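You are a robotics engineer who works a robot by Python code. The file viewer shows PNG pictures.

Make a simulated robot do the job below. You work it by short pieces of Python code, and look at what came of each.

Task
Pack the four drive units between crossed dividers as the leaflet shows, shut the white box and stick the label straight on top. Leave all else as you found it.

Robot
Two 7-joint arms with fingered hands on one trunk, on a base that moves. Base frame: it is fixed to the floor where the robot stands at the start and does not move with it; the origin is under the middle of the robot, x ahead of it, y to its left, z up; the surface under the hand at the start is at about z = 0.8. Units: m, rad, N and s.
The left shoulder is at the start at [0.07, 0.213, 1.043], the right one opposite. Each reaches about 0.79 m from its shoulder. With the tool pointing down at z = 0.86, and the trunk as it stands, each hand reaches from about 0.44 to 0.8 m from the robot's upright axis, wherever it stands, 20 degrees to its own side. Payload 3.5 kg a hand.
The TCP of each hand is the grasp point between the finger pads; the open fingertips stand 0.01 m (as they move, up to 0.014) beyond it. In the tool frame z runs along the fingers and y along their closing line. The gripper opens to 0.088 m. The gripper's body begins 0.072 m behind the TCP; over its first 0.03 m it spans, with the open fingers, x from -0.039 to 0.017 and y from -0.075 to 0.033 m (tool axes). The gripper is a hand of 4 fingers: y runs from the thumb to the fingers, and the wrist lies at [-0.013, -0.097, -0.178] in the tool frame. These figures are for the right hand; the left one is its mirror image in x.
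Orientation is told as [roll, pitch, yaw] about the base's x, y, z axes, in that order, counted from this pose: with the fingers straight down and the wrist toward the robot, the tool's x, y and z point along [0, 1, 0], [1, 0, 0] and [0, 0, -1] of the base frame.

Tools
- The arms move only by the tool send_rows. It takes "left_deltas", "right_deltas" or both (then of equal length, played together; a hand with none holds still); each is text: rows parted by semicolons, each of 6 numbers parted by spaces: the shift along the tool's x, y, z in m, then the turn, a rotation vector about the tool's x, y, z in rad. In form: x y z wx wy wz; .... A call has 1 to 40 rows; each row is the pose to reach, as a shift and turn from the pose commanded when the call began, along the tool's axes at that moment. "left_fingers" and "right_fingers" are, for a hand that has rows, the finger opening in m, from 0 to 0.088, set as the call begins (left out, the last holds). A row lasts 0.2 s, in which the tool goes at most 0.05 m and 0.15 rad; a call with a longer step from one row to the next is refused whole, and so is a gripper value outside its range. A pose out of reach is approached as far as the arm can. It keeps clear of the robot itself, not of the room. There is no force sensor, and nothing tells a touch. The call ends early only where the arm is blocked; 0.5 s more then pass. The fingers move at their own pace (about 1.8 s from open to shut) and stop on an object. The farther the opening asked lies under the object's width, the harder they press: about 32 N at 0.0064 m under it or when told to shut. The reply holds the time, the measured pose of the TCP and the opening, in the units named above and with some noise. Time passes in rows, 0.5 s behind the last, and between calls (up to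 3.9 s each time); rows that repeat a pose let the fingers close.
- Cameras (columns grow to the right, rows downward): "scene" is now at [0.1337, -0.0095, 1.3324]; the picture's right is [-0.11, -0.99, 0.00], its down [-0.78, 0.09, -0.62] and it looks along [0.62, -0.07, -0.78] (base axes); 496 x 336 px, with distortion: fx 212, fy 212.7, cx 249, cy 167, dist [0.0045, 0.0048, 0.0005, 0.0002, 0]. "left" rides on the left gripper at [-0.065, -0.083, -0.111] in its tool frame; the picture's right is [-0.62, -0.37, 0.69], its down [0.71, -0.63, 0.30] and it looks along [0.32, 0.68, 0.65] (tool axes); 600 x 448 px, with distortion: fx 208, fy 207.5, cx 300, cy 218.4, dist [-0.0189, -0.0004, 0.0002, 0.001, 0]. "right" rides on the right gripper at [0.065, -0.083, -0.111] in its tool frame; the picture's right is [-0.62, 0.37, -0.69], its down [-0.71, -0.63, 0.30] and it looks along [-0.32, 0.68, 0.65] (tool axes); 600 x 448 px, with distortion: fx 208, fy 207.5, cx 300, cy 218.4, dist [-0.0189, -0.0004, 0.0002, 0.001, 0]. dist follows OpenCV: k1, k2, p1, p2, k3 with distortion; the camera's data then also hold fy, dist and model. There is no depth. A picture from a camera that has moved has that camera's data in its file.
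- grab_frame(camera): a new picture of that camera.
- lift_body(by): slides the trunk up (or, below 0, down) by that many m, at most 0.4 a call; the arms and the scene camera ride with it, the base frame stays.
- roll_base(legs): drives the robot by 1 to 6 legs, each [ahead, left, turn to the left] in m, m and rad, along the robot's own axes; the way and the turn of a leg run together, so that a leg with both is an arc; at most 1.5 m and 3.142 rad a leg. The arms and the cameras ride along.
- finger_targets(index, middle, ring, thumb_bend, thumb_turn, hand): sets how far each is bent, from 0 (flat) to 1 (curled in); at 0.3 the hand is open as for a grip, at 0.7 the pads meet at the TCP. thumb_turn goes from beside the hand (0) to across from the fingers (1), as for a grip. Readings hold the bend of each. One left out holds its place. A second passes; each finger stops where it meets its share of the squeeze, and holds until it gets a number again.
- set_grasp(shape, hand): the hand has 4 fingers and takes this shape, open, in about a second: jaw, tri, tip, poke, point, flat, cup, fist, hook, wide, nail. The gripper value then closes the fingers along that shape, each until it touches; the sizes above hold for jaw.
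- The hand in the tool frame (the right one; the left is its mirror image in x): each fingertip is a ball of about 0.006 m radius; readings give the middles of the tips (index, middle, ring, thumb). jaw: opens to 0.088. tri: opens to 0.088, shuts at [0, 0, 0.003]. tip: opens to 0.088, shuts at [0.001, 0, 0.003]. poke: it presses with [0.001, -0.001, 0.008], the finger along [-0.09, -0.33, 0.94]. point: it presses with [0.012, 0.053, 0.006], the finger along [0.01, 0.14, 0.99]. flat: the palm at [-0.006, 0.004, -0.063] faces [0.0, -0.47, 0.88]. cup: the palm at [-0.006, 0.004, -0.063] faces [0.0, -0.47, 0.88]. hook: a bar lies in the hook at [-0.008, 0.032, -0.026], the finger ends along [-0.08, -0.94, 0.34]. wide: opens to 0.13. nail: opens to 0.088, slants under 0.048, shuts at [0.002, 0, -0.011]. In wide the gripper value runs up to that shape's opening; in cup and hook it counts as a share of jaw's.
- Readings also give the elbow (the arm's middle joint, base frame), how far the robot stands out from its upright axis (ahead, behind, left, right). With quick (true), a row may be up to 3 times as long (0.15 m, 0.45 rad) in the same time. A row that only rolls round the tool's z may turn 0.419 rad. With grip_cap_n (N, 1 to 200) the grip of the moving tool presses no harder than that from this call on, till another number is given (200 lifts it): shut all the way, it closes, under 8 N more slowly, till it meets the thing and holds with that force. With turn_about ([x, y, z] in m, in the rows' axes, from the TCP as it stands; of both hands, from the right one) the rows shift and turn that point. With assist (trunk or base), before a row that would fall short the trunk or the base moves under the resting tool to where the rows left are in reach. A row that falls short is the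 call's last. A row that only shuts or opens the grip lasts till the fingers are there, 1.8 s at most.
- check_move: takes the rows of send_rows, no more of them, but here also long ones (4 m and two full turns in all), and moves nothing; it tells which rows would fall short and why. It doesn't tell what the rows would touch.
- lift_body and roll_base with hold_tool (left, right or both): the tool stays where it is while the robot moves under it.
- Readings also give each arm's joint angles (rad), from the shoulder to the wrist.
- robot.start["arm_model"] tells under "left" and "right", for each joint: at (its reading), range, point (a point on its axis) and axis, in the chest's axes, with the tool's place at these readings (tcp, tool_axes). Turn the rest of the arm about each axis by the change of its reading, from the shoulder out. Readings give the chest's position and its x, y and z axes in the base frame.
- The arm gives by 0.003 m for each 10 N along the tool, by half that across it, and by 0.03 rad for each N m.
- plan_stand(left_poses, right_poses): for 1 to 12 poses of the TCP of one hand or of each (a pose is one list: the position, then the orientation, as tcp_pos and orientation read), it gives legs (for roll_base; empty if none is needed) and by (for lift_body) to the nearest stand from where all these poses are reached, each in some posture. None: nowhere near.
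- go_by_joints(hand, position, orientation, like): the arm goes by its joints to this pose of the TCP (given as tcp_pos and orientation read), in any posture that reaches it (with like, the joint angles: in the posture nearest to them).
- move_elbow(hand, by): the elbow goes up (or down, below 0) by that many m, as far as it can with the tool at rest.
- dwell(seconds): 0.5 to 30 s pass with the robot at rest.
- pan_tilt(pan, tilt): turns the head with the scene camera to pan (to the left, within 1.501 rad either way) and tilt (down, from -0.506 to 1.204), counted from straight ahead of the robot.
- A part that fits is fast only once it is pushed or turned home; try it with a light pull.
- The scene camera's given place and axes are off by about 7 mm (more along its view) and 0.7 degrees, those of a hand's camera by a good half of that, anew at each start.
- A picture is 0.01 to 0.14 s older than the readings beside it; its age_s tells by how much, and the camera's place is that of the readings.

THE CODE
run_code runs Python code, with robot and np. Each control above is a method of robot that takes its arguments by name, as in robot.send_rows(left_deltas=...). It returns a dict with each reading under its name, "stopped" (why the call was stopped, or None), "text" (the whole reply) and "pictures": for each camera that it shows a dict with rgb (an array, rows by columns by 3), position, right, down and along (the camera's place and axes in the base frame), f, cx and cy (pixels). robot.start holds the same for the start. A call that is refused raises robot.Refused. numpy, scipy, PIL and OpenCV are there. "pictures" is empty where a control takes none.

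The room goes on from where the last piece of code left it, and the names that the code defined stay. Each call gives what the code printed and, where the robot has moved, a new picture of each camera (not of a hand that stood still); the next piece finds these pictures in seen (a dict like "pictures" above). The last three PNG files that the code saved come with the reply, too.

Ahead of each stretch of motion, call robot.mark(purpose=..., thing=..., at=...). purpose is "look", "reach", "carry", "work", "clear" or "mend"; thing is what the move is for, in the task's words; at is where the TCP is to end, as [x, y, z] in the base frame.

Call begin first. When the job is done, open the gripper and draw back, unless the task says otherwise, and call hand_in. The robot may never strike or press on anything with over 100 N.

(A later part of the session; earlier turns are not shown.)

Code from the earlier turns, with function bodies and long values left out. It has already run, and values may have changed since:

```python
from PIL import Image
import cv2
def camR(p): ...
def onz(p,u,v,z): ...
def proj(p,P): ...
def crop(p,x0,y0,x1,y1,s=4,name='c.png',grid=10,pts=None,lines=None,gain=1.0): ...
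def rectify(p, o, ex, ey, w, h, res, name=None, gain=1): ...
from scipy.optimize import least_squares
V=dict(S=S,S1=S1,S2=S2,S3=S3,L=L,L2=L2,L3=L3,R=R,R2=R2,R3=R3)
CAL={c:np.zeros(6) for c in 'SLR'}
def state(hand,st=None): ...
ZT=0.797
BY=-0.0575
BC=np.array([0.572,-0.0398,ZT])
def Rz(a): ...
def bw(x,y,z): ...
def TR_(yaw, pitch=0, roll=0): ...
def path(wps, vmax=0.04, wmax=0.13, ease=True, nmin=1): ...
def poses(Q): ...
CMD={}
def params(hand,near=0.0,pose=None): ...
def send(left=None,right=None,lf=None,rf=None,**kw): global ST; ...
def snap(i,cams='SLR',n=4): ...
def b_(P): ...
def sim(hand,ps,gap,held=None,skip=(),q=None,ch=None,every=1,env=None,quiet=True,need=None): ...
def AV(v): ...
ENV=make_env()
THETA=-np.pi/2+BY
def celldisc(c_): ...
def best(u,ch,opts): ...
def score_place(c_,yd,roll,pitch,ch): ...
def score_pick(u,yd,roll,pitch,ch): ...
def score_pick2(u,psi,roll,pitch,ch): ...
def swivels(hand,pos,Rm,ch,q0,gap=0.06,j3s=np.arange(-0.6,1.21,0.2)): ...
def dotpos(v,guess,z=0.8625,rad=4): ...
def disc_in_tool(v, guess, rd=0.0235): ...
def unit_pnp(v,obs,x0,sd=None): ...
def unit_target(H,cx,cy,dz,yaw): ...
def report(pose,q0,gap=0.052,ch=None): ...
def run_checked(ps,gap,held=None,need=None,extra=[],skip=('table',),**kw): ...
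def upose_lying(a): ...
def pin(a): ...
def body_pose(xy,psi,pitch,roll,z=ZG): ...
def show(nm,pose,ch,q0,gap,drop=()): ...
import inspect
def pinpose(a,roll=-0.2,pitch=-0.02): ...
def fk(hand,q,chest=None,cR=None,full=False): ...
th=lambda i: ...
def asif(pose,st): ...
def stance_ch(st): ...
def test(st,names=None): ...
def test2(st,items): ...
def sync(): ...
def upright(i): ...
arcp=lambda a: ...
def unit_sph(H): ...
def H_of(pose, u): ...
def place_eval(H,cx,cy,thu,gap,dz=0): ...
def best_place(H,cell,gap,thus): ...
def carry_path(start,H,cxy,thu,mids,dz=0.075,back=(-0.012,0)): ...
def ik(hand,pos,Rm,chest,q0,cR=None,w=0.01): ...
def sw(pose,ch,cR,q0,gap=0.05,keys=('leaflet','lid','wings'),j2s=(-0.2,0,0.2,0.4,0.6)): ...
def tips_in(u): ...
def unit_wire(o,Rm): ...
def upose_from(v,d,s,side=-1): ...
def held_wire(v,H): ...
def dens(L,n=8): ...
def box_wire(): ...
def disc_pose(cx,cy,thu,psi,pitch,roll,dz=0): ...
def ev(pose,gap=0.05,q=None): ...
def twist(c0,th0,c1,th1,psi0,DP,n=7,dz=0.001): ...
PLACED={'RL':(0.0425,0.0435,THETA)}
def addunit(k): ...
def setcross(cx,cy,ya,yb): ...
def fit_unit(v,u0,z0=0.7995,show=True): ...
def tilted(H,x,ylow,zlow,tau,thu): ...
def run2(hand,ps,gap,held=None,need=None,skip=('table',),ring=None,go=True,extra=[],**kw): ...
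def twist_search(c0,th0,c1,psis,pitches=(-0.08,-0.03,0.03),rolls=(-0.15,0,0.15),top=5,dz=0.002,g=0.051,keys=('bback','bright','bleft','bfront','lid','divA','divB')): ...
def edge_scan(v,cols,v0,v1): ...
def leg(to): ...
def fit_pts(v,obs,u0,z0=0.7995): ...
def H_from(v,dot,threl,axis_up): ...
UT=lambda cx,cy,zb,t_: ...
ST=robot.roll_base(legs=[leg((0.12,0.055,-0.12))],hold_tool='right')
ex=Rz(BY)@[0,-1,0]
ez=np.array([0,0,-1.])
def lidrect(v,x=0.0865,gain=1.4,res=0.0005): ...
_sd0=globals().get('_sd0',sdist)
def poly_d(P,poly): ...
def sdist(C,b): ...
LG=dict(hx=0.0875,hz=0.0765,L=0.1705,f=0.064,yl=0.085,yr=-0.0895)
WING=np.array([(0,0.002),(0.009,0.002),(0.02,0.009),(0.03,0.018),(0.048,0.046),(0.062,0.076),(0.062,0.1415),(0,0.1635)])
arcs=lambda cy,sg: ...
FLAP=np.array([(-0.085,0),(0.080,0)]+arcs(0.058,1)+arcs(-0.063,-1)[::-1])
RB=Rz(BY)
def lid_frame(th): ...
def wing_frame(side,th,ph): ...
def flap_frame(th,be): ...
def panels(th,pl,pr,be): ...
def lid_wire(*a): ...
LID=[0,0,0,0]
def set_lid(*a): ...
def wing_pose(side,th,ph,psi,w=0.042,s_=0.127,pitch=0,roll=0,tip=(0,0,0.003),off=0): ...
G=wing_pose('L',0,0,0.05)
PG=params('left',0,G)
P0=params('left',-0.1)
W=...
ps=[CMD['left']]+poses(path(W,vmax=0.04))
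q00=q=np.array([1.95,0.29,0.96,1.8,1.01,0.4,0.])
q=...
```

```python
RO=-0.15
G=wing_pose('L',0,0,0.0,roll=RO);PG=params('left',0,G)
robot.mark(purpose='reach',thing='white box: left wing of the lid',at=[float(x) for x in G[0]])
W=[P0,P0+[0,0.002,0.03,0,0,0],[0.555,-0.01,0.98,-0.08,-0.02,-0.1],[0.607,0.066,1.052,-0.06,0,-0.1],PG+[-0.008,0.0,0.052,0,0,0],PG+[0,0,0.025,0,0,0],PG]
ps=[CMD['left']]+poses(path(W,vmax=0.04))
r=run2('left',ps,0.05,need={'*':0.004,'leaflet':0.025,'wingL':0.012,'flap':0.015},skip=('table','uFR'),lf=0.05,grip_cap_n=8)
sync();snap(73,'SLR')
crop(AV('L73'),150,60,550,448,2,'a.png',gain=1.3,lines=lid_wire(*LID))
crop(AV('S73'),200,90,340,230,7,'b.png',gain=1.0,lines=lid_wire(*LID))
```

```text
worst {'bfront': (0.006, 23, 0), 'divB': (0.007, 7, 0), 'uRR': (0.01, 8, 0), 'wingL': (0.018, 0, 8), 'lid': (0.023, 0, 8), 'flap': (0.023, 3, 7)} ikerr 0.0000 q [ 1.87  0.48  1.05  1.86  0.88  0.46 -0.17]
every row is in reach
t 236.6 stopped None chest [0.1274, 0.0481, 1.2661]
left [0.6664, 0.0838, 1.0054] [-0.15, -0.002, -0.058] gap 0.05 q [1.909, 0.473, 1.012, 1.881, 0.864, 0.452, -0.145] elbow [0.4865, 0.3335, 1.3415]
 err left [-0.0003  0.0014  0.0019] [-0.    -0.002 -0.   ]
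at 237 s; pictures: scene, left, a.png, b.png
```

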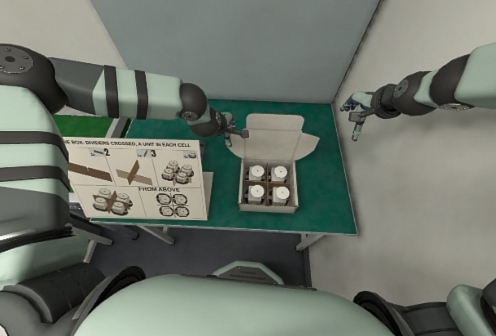

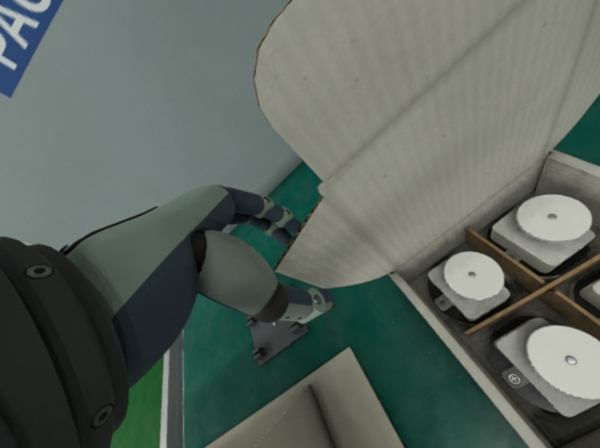

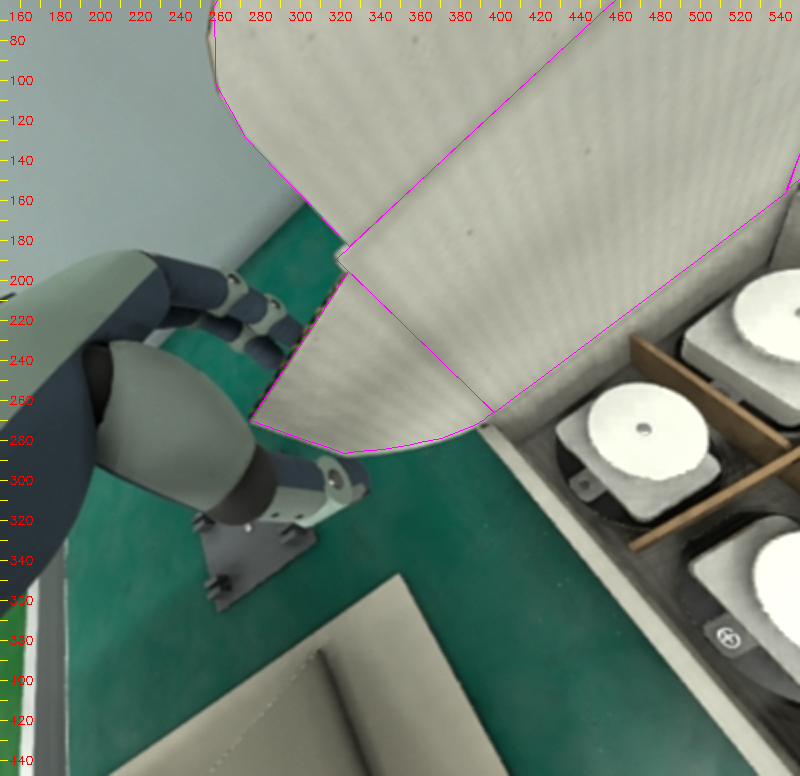

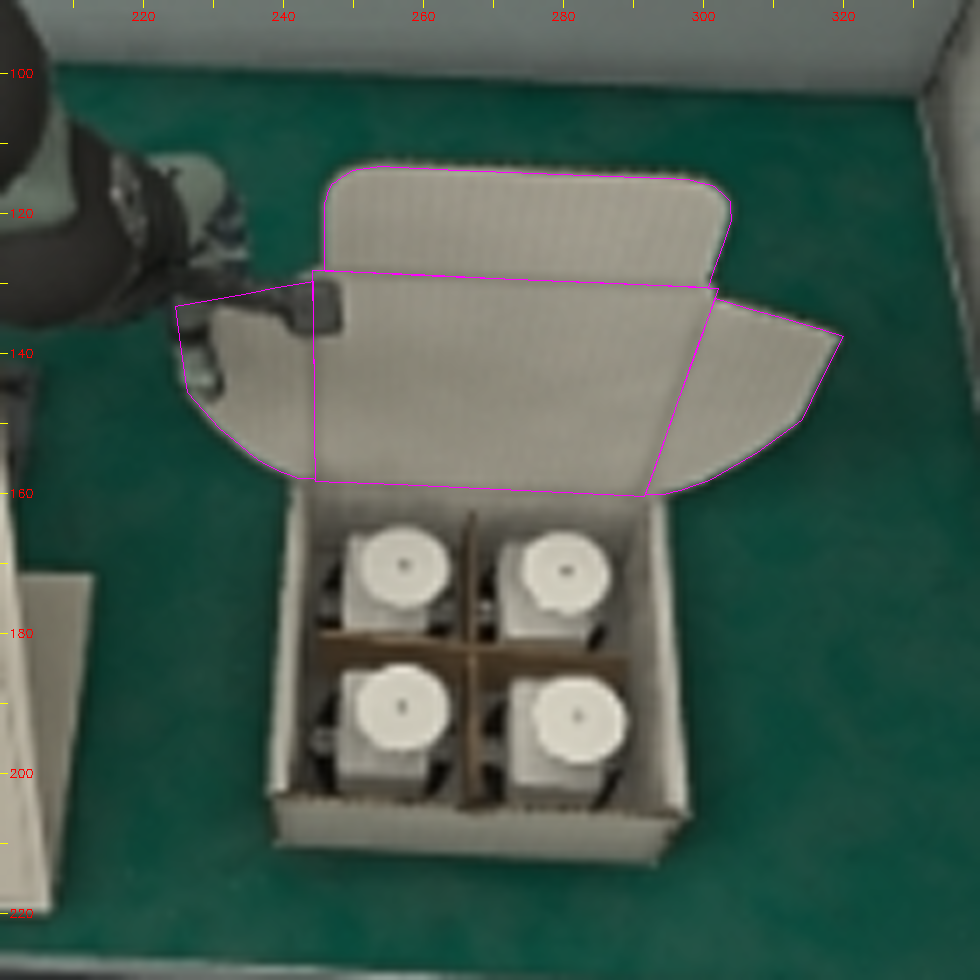

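```python
robot.mark(purpose='work',thing='white box: fold the left wing in',at=[float(x) for x in wing_pose('L',0,1.6,0.85,roll=RO)[0]])
dE=np.array([0,-0.001,-0.001])
r=send(left=[(G[0]+dE,G[1])],lf=0.0,grip_cap_n=8);print(ST['left_fingertips'])
if ST['left_finger_gap']>0.005: r=send(left=[CMD['left']]*2);print(ST['left_fingertips'])
ps=[(lambda g:(g[0]+dE,g[1]))(wing_pose('L',0,ph,ph,roll=RO)) for ph in(0.06,0.18,0.31,0.44,0.57,0.7,0.8,0.85)]
r=run2('left',ps,0.003,need={'*':0.015,'leaflet':0.025},skip=('table','wingL'));print(ST['left_fingertips'])
sync();snap(74,'SLR');set_lid(0,0.85,0,0)
crop(AV('L74'),150,0,600,448,2,'a.png',gain=1.3,lines=lid_wire(*LID))
crop(AV('R74'),0,0,300,340,3,'b.png',gain=1.0,lines=lid_wire(*LID))
```

```text
t 237.3 stopped None chest [0.1274, 0.0481, 1.2661]
left [0.666, 0.0831, 1.004] [-0.15, -0.002, -0.058] gap 0.0383 q [1.908, 0.471, 1.012, 1.878, 0.862, 0.452, -0.145] elbow [0.4909, 0.3353, 1.342]
 err left [-0.0007  0.0017  0.0015] [-0.    -0.002 -0.   ]
[[-0.0066, 0.0241, 0.0032], [0.0073, 0.024, 0.0029], [0.0217, -0.0061, -0.0471], [0.0, -0.0256, 0.0026]]
t 238.3 stopped None chest [0.1274, 0.0481, 1.2661]
left [0.666, 0.0832, 1.004] [-0.15, -0.002, -0.058] gap 0.0052 q [1.908, 0.471, 1.012, 1.878, 0.862, 0.452, -0.145] elbow [0.4875, 0.3387, 1.3424]
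 err left [-0.0007  0.0018  0.0015] [-0.    -0.002 -0.   ]
[[-0.0063, 0.0074, 0.0034], [0.0068, 0.0071, 0.0042], [0.0217, -0.0061, -0.0471], [0.0001, -0.0129, 0.0023]]
worst {'lid': (0.03, 0, 3), 'leaflet': (0.038, 36, 0), 'flap': (0.038, 30, 7), 'bleft': (0.123, 21, 6), 'bback': (0.125, 0, 0), 'wingR': (0.132, 45, 7)} ikerr 0.0000 q [ 1.98 -0.07  0.91  1.71  1.35  0.12  1.08]
every row is in reach
t 240.5 stopped None chest [0.1268, 0.0466, 1.265]
left [0.6318, 0.0677, 1.004] [-0.148, -0.004, 0.791] gap 0.0002 q [1.997, -0.079, 0.909, 1.723, 1.342, 0.11, 1.1] elbow [0.4832, 0.1776, 1.3736]
 err left [-0.0022 -0.0011  0.0015] [ 0.004 -0.001 -0.001]
[[-0.0058, -0.0019, 0.0024], [0.009, 0.0053, 0.005], [0.0224, -0.0046, -0.0551], [0.003, -0.0102, 0.0024]]
Traceback (most recent call last):
  File "code180", line 9, in <module>
    crop(AV('L74'),150,0,600,448,2,'a.png',gain=1.3,lines=lid_wire(*LID))
    ~~~~^^^^^^^^^^^^^^^^^^^^^^^^^^^^^^^^^^^^^^^^^^^^^^^^^^^^^^^^^^^^^^^^^
  File "code2", line 44, in crop
    for a,b in zip(uv[:-1],uv[1:]): cv2.line(im,T(*a),T(*b),(255,0,255),1)
                                    ~~~~~~~~^^^^^^^^^^^^^^^^^^^^^^^^^^^^^^
cv2.error: OpenCV(4.12.0) :-1: error: (-5:Bad argument) in function 'line'
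> Overload resolution failed:
>  - Can't parse 'pt2'. Sequence item with index 0 has a wrong type
>  - Can't parse 'pt2'. Sequence item with index 0 has a wrong type
at 241 s; pictures: scene, left
```

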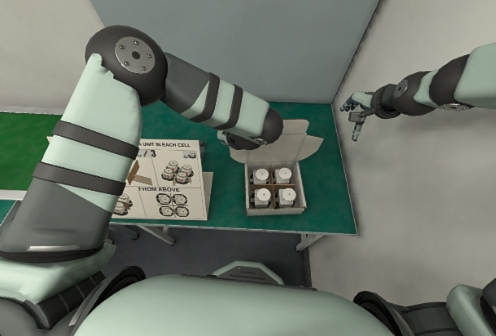

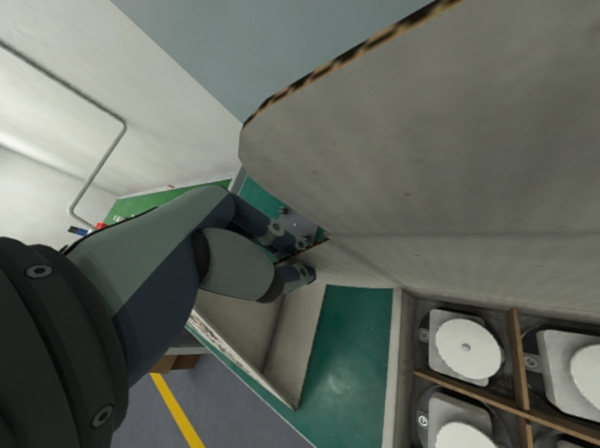

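```python
def crop(p,x0,y0,x1,y1,s=4,name='c.png',grid=10,pts=None,lines=None,gain=1.0):
    rgb=p['rgb'] if isinstance(p,dict) else p
    if gain!=1: rgb=np.clip(rgb*gain,0,255).astype(np.uint8)
    im=cv2.resize(np.ascontiguousarray(rgb[y0:y1,x0:x1]),None,fx=s,fy=s,interpolation=cv2.INTER_CUBIC)
    T=lambda u,v:(int(round((u-x0+.5)*s-.5)),int(round((v-y0+.5)*s-.5)))
    if grid:
        for x in range((x0//grid+1)*grid,x1,grid):
            X=T(x,0)[0]; cv2.line(im,(X,0),(X,7),(255,255,0),1)
            if (x//grid)%2==0: cv2.putText(im,str(x),(X-12,20),0,.4,(255,0,0),1)
        for y in range((y0//grid+1)*grid,y1,grid):
            Y=T(0,y)[1]; cv2.line(im,(0,Y),(7,Y),(255,255,0),1)
            if (y//grid)%2==0: cv2.putText(im,str(y),(9,Y+4),0,.4,(255,0,0),1)
    def ok(L):
        Q=(np.atleast_2d(L)-np.array(p['position']))@camR(p);return (Q[:,2]>0.005)&(np.hypot(Q[:,0],Q[:,1])<2.2*Q[:,2])
    if pts is not None:
        for (u,v),g in zip(proj(p,pts),ok(pts)):
            if g: cv2.circle(im,T(u,v),3,(255,0,255),-1)
    if lines is not None:
        for L in lines:
            uv=proj(p,L);g=ok(L)
            for i in range(len(uv)-1):
                if g[i] and g[i+1]: cv2.line(im,T(*uv[i]),T(*uv[i+1]),(255,0,255),1)
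    Image.fromarray(im).save(name)
crop(AV('S74'),200,90,340,230,7,'a.png',gain=1.0,lines=box_wire()[:1])
crop(AV('R74'),0,0,300,360,3,'b.png',gain=1.0)
crop(AV('L74'),200,100,600,448,3,'c.png',gain=1.5)
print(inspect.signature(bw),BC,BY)
```

```text
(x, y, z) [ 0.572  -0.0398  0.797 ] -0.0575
at 241 s; pictures: a.png, b.png, c.png
```

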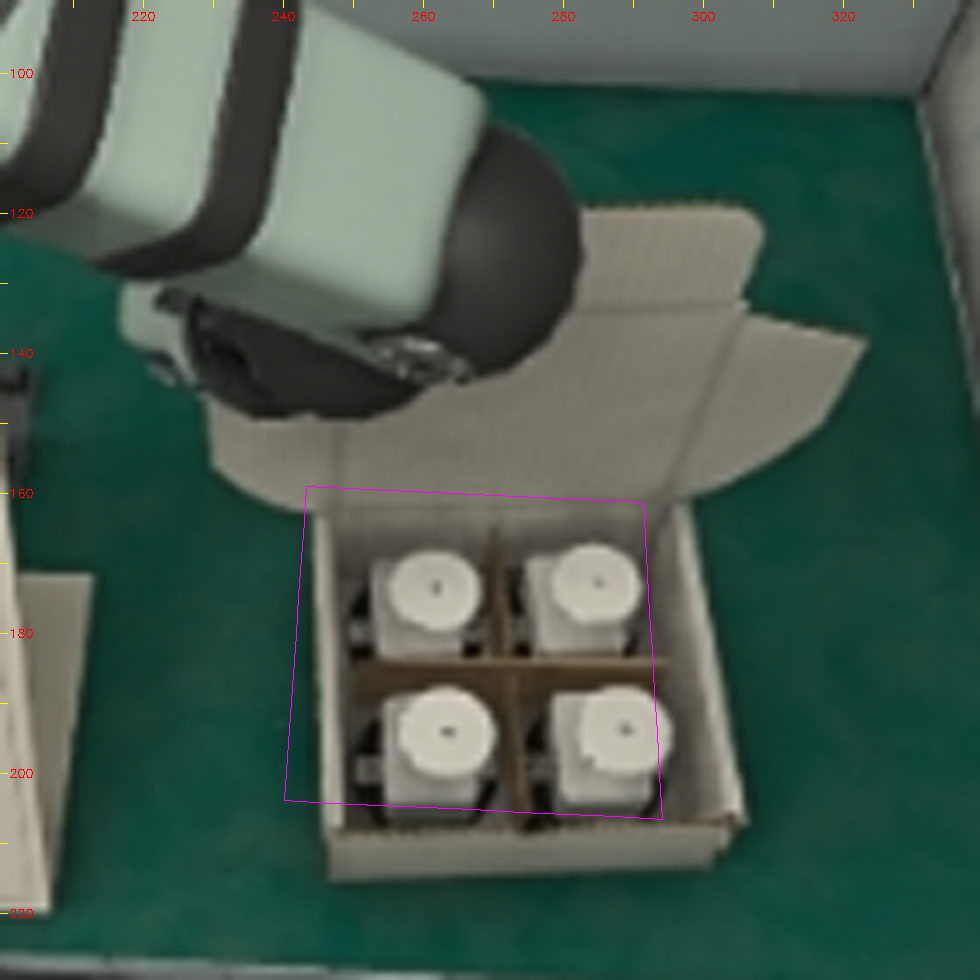

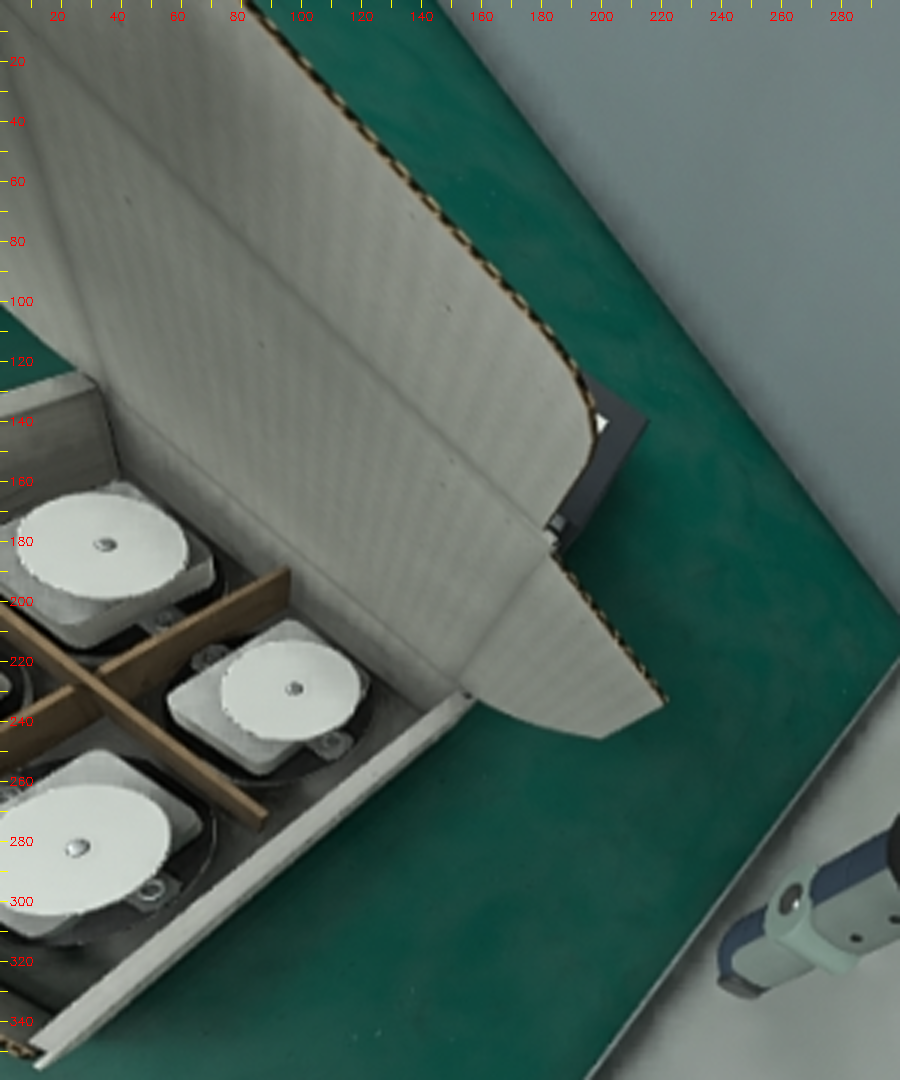

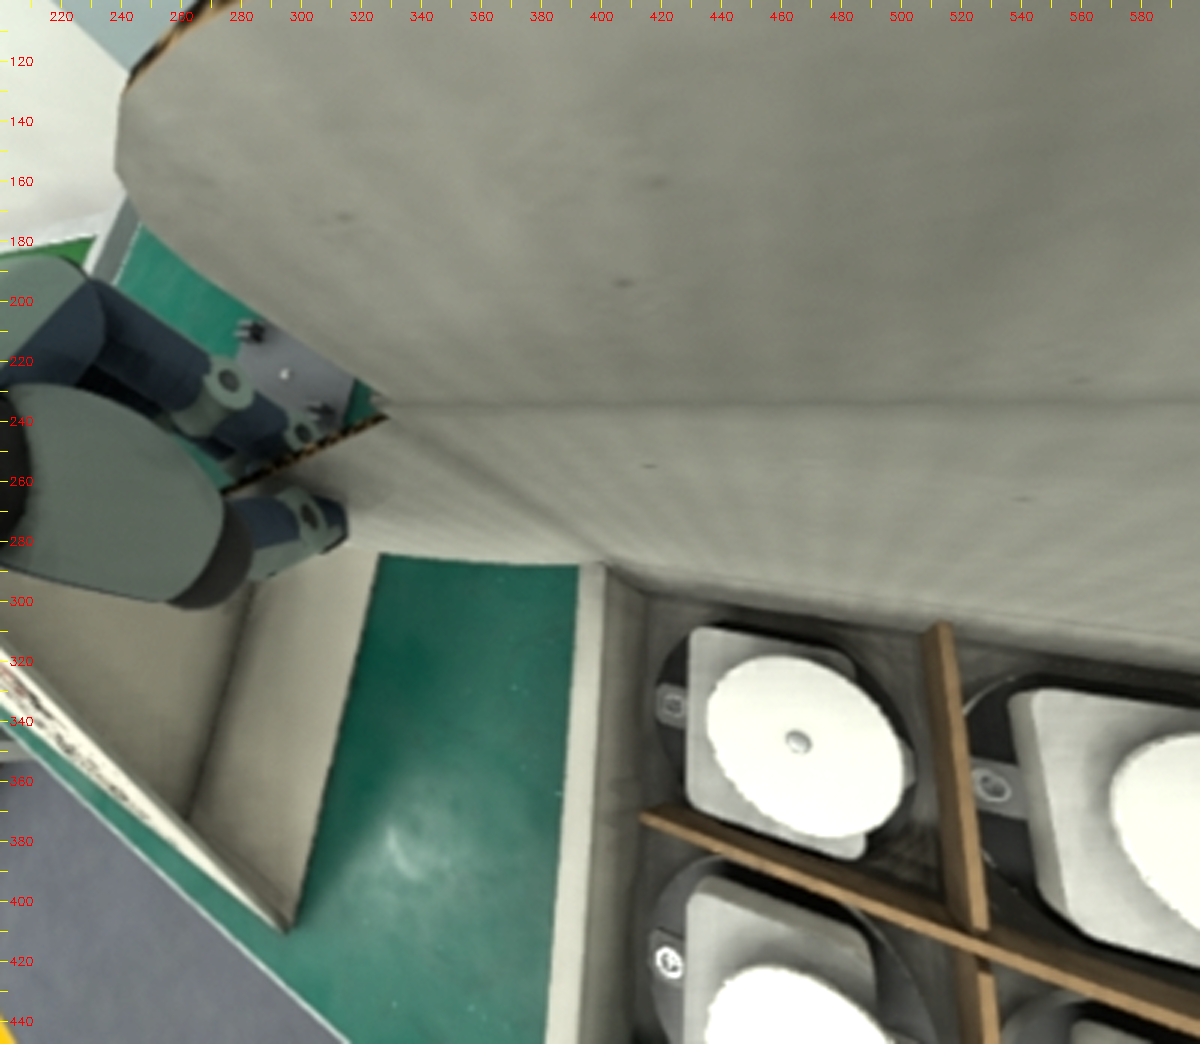

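```python
BC0,BY0=BC.copy(),BY
crop(AV('R73'),0,100,240,370,4,'a.png',gain=1.0)
DOT={}
for k,obs in {'RL':[('S73',257.2,170.3),('L73',472,274.3)],'RR':[('S73',280.3,171.1),('L73',553,216.3)],'FL':[('S73',256.9,190.4),('L73',570.8,360.5)],'FR':[('S73',282,191.9)]}.items():
    print(k,[b_(onz(AV(v),u,w,0.8648)).round(4) for v,u,w in obs])
```

```text
RL [array([0.0437, 0.0365, 0.0678]), array([0.042 , 0.0367, 0.0678])]
RR [array([ 0.0448, -0.0477,  0.0678]), array([ 0.0431, -0.0474,  0.0678])]
FL [array([-0.0354,  0.0354,  0.0678]), array([-0.0371,  0.0358,  0.0678])]
FR [array([-0.0366, -0.0514,  0.0678])]
(edges, model, x0, prior=None, w=3.0, iters=2, chan=None, show=None) (p, a, b, n=12, w=3.0, chan=None, t0=0.1, t1=0.9)
at 241 s; pictures: a.png
```

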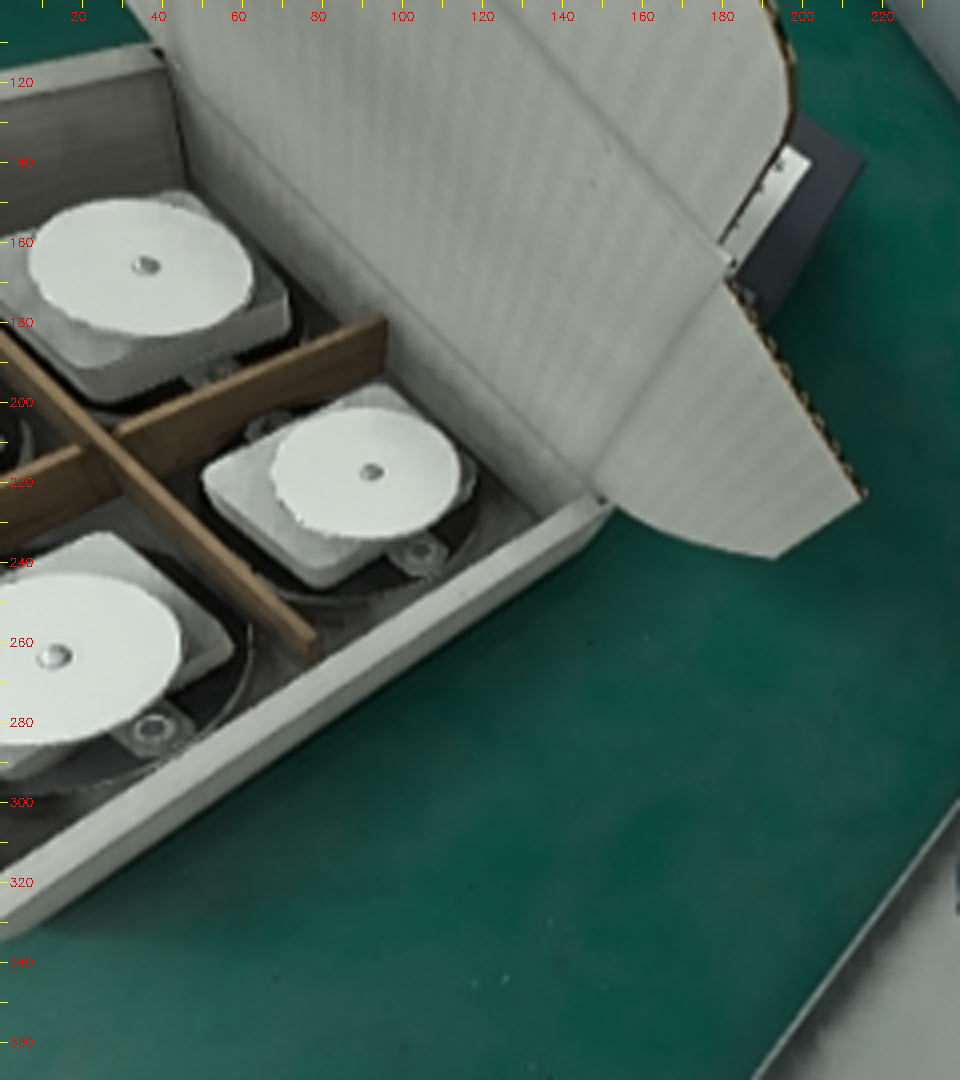

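```python
BOXPARTS={k:((ENV[k][0]-BC0)@Rz(BY0),Rz(-BY0)@ENV[k][1],ENV[k][2]) for k in('bfront','bback','bleft','bright','divA','divB','uRL','uRR','uFL','uFR')}
def set_box(x,y,yaw):
    global BC,BY,RB
    BC=np.array([x,y,ZT]);BY=yaw;RB=Rz(yaw)
def bw(x,y,z): return BC+RB@np.array([x,y,z],float)
def b_(P): return (np.array(P)-BC)@RB
def apply_state(x):
    set_box(*x[:3]);set_lid(*x[3:7])
    for k,(c,Rm,h) in BOXPARTS.items(): ENV[k]=(BC+RB@c,RB@Rm,h)
    BS[:]=x
BS=np.array([BC0[0],BC0[1],BY0,0,0.85,0,0])
def feat(x):
    keep=(BC[0],BC[1],BY);set_box(*x[:3]);th,pl,pr,be=x[3:7]
    F={'RL':bw(0.0425,0.0366,0.0678),'RR':bw(0.0437,-0.0475,0.0678),'FL':bw(-0.0365,0.0356,0.0678),'FR':bw(-0.0375,-0.0514,0.0678),
       'cFL':bw(-0.0895,0.0975,0.074),'cFR':bw(-0.0895,-0.102,0.074),'cRL':bw(0.088,0.0975,0.074),'cRR':bw(0.088,-0.102,0.074)}
    for k,ph in(('L',pl),('R',pr)):
        o,u,s,out=wing_frame(k,th,ph);F['tip'+k]=o+u*0.062+s*0.1415;F['low'+k]=o+u*0.062+s*0.076;F['root'+k]=o+s*0.1635;F['cor'+k]=o+s*LG['L'];F['hin'+k]=o
    o,y,u,out=flap_frame(th,be);F['ftL']=o+y*0.058+u*0.064;F['ftR']=o-y*0.063+u*0.064;F['fsL']=o+y*0.080+u*0.042;F['fsR']=o-y*0.085+u*0.042;F['f0L']=o+y*0.080;F['f0R']=o-y*0.085
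    set_box(*keep);return F
def fit_state(obs,free=(0,1,2,3,4,5,6),x0=None,camsd=0.0012,prior=(0.05,0.05,0.5,2,2,2,2)):
    x0=np.array(BS if x0 is None else x0,float);vs=list(obs);cams={v:AV(v) for v in vs};free=list(free);n=len(free)
    def f(z):
        x=x0.copy();x[free]=z[:n];F=feat(x);r=[]
        for i,v in enumerate(vs):
            d=z[n+3*i:n+3*i+3];r.append((proj(cams[v],np.array([F[k] for k in obs[v]])+d)-np.array(list(obs[v].values()))).ravel()/(0.4 if v[0]=='S' else 0.9));r.append(d/camsd)
        r.append((z[:n]-x0[free])/np.array(prior)[free]);return np.concatenate(r)
    s=least_squares(f,np.r_[x0[free],np.zeros(3*len(vs))],x_scale=0.01);x=x0.copy();x[free]=s.x[:n]
    sd=np.sqrt(np.diag(np.linalg.pinv(s.jac.T@s.jac)))[:n];F=feat(x)
    print('state',x.round(4),'sd',sd.round(4))
    for i,v in enumerate(vs): print(' ',v,s.x[n+3*i:n+3*i+3].round(4),{k:tuple(float(a) for a in (proj(cams[v],F[k]+s.x[n+3*i:n+3*i+3])[0]-uv).round(1)) for k,uv in obs[v].items()})
    return x
x=fit_state({'S74':{'RL':(261.8,173.4),'RR':(285,172.8),'FL':(263.4,194.1),'FR':(289,193.8),'tipR':(323.2,138.3),'lowR':(317,150.5),'lowL':(229.8,156.3),'corR':(306.5,132.7)},
 'R74':{'RL':(34.7,181),'RR':(97.7,229.2),'FR':(25.3,282),'tipR':(221.3,234),'lowR':(200,246),'cFR':(13,355.5)},
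 'L74':{'RL':(465.5,347),'lowL':(326,284),'rootL':(328,238.5),'corL':(323,233)}},free=(0,1,2,3,4,5))
apply_state(x)
crop(AV('L74'),150,0,600,448,2,'a.png',gain=1.3,lines=lid_wire(*LID)+box_wire()[:1])
crop(AV('R74'),0,0,300,360,3,'b.png',gain=1.0,lines=lid_wire(*LID)+box_wire()[:1])
tp,Rt=state('left');o,u,s,out=wing_frame('L',x[3],x[4]);print((tp+np.array(ST['left_fingertips'])@Rt.T-o)@np.c_[u,s,out])
```

```text
state [ 0.5628 -0.0597  0.0287  0.0428  0.3114  0.02    0.    ] sd [0.0008 0.0008 0.0034 0.0043 0.0136 0.016 ]
  S74 [-0.0003  0.0007 -0.0005] {'RL': (-0.4, 0.2), 'RR': (-0.5, -0.2), 'FL': (-0.1, -0.1), 'FR': (-0.4, -0.3), 'tipR': (0.6, 0.2), 'lowR': (0.5, -0.8), 'lowL': (0.4, 0.3), 'corR': (-0.1, 0.4)}
  R74 [ 0.0008  0.0002 -0.0007] {'RL': (-1.1, -0.6), 'RR': (-0.8, -0.7), 'FR': (0.3, -1.1), 'tipR': (-0.1, 1.5), 'lowR': (1.1, 0.3), 'cFR': (0.6, 0.7)}
  L74 [-0.0005 -0.0008 -0.0004] {'RL': (-0.6, -0.1), 'lowL': (-7.0, -0.0), 'rootL': (3.0, -0.6), 'corL': (0.8, 0.4)}
[[ 0.035   0.1294  0.0044]
 [ 0.051   0.1248  0.0045]
 [ 0.0658  0.1832 -0.0119]
 [ 0.0392  0.1286 -0.0069]]
at 241 s; pictures: a.png, b.png
```

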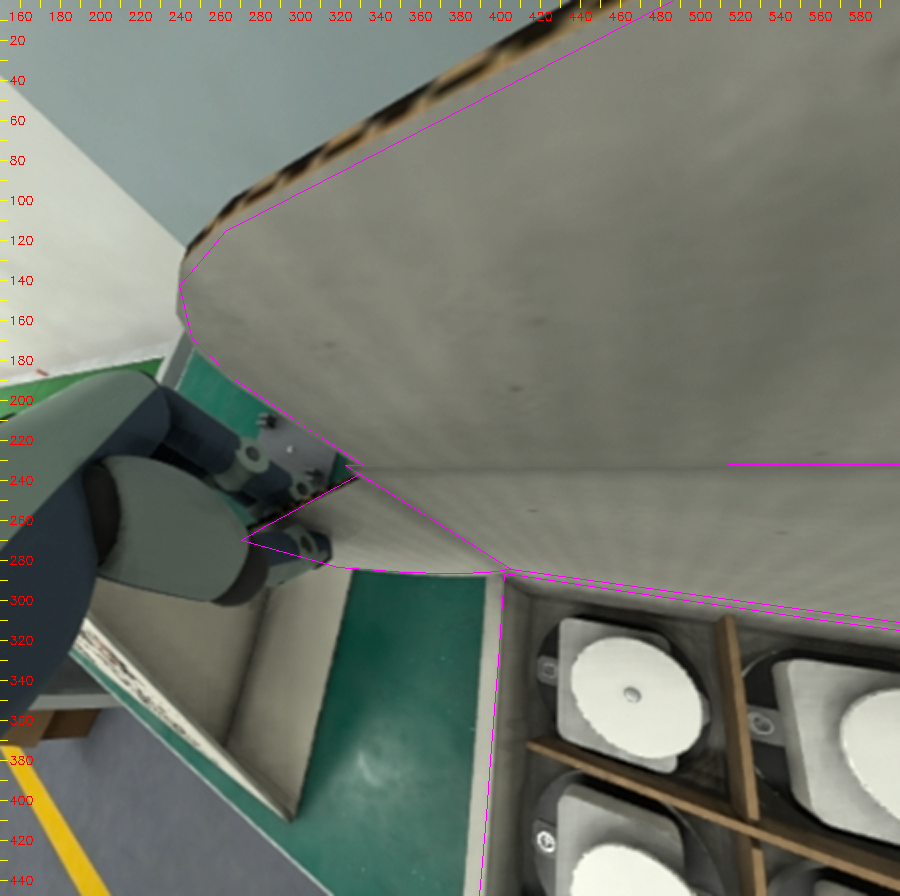

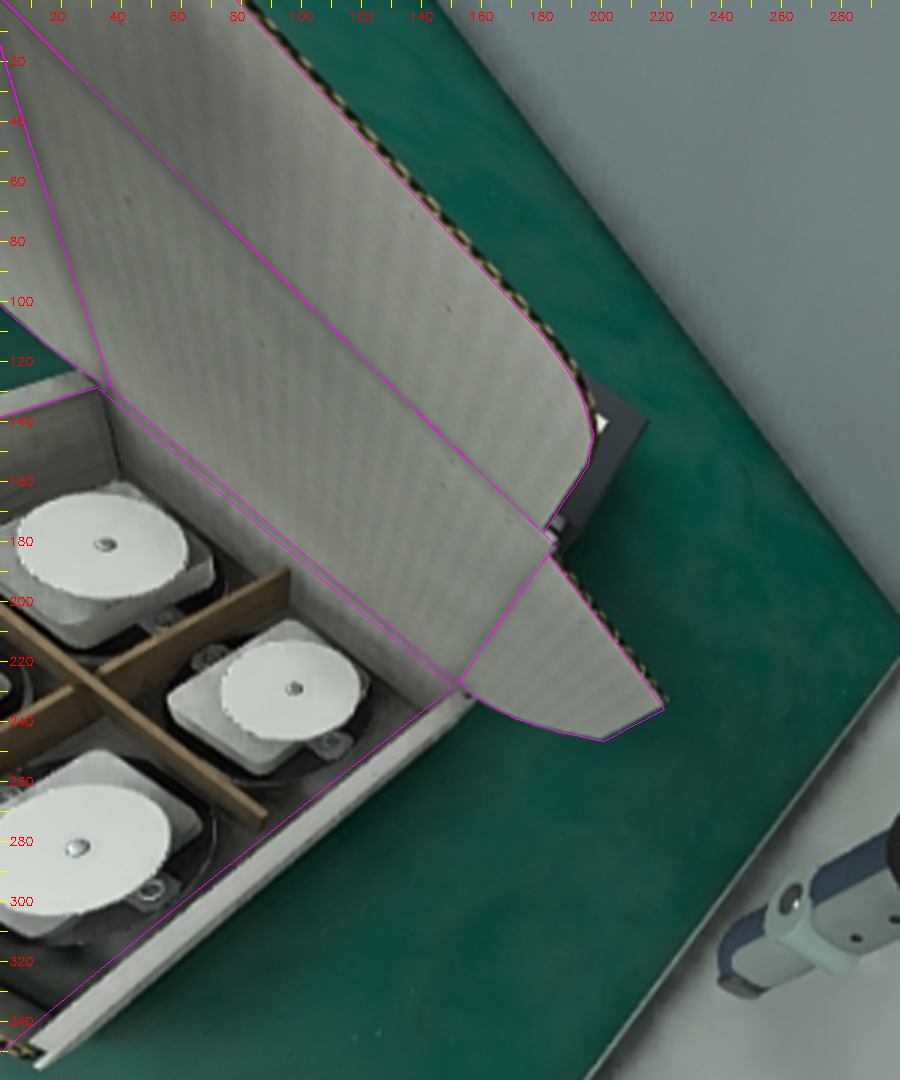

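```python
r=send(left=[CMD['left']],lf=0.045,grip_cap_n=20)
sync();snap(75,'SLR')
crop(AV('L75'),200,150,500,400,3,'a.png',gain=1.4,lines=lid_wire(*LID))
crop(AV('S75'),200,100,340,230,7,'b.png',gain=1.0,lines=lid_wire(*LID))
crop(AV('R75'),0,0,300,360,3,'c.png',gain=1.0,lines=lid_wire(*LID)+box_wire()[:1])
```

```text
t 242.9 stopped None chest [0.1271, 0.0464, 1.265]
left [0.6324, 0.0669, 1.0017] [-0.147, -0.003, 0.792] gap 0.0451 q [1.995, -0.077, 0.908, 1.723, 1.34, 0.11, 1.098] elbow [0.4825, 0.1796, 1.3739]
 err left [-0.0016 -0.0019 -0.0008] [ 0.004  0.    -0.   ]
at 243 s; pictures: scene, left, a.png, b.png, c.png
```

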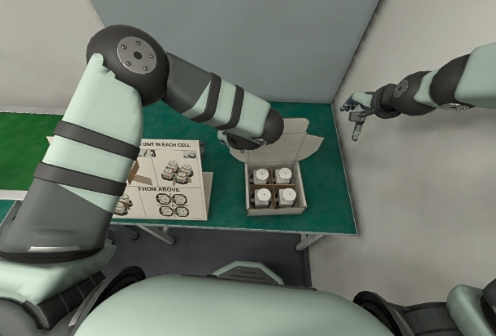

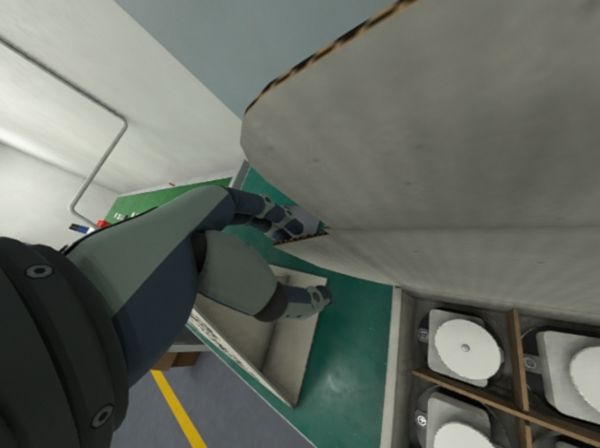

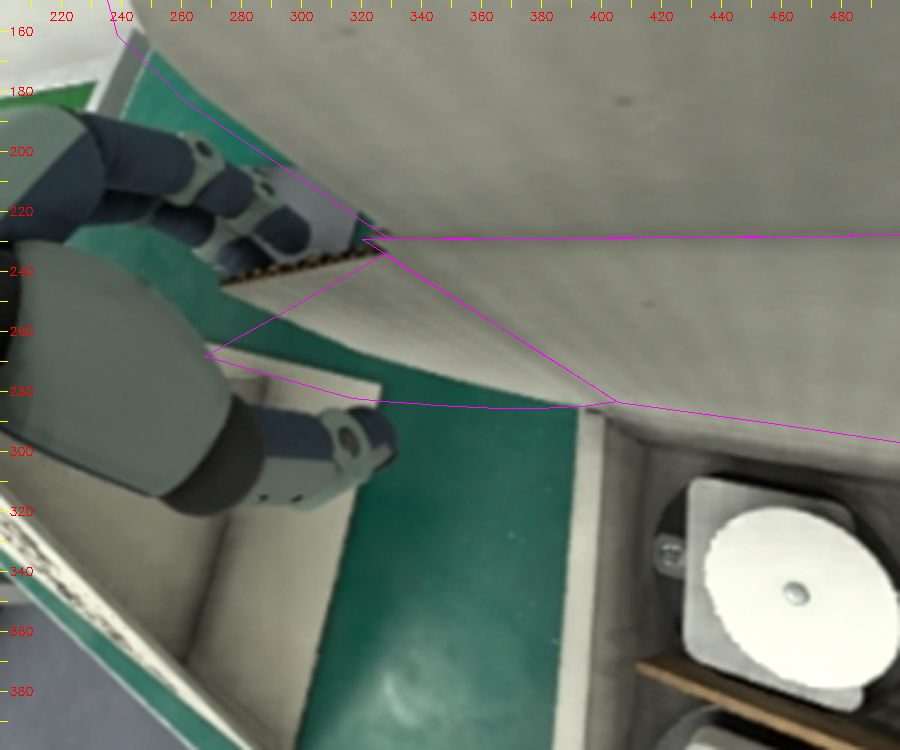

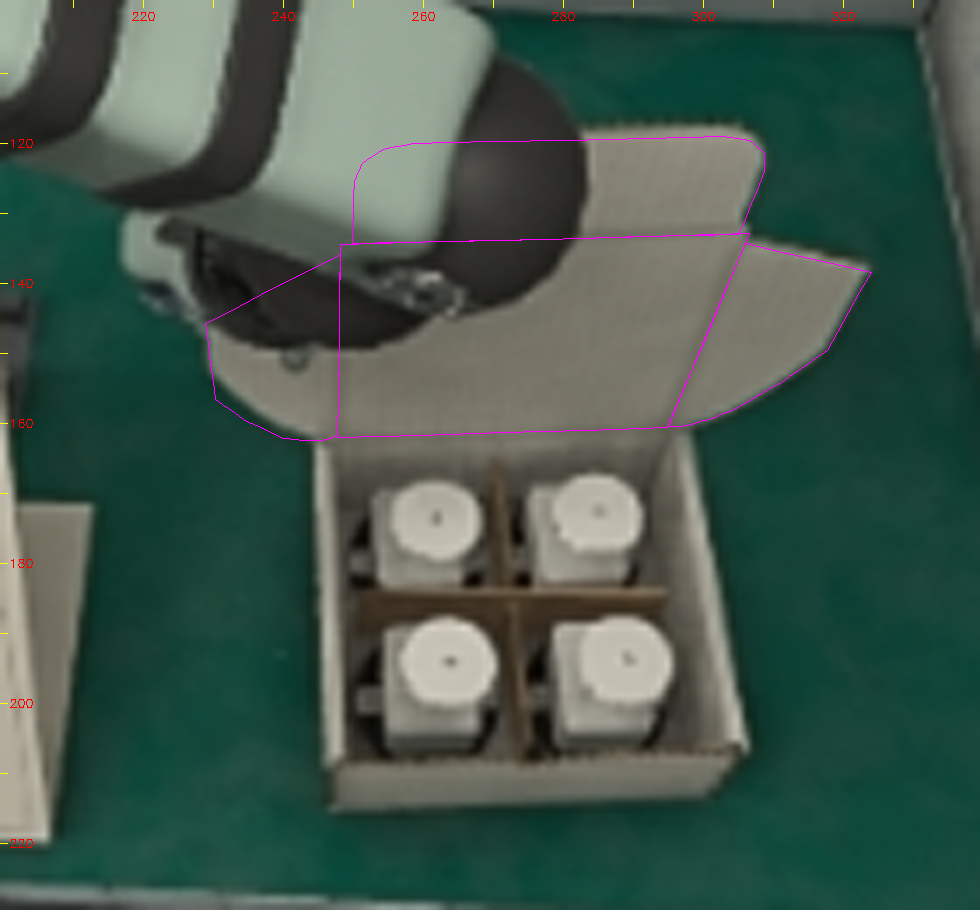

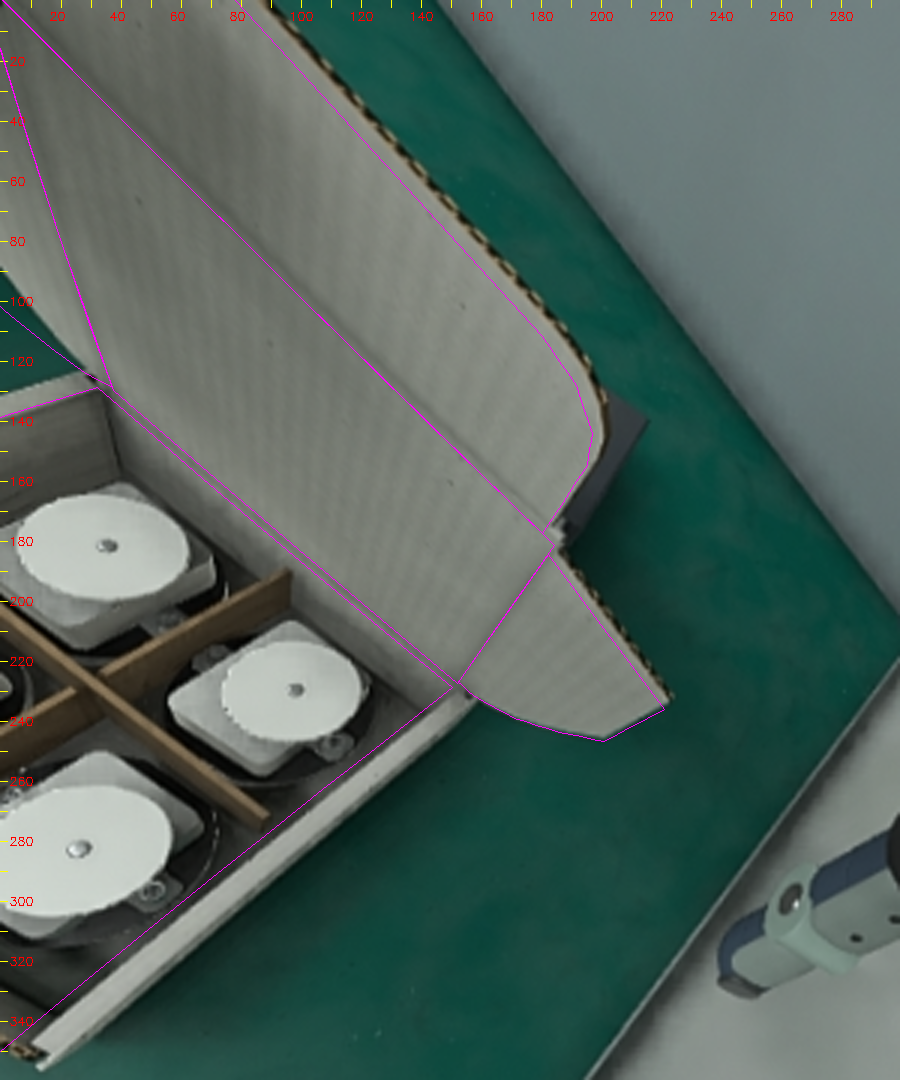

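```python
snap(76)
crop(V['S76'],120,0,400,260,4,'a.png')
crop(V['L76'],0,0,600,448,2,'b.png',grid=20)
crop(V['R76'],0,0,600,448,2,'c.png',grid=20)
print(BS,LID,LG)
```

```text
[ 0.5628 -0.0597  0.0287  0.0428  0.3114  0.02    0.    ] [np.float64(0.04280928629817654), np.float64(0.31143533761754194), np.float64(0.020032101051211868), np.float64(0.0)] {'hx': 0.0875, 'hz': 0.0765, 'L': 0.1705, 'f': 0.064, 'yl': 0.085, 'yr': -0.0895}
at 243 s; pictures: a.png, b.png, c.png
```

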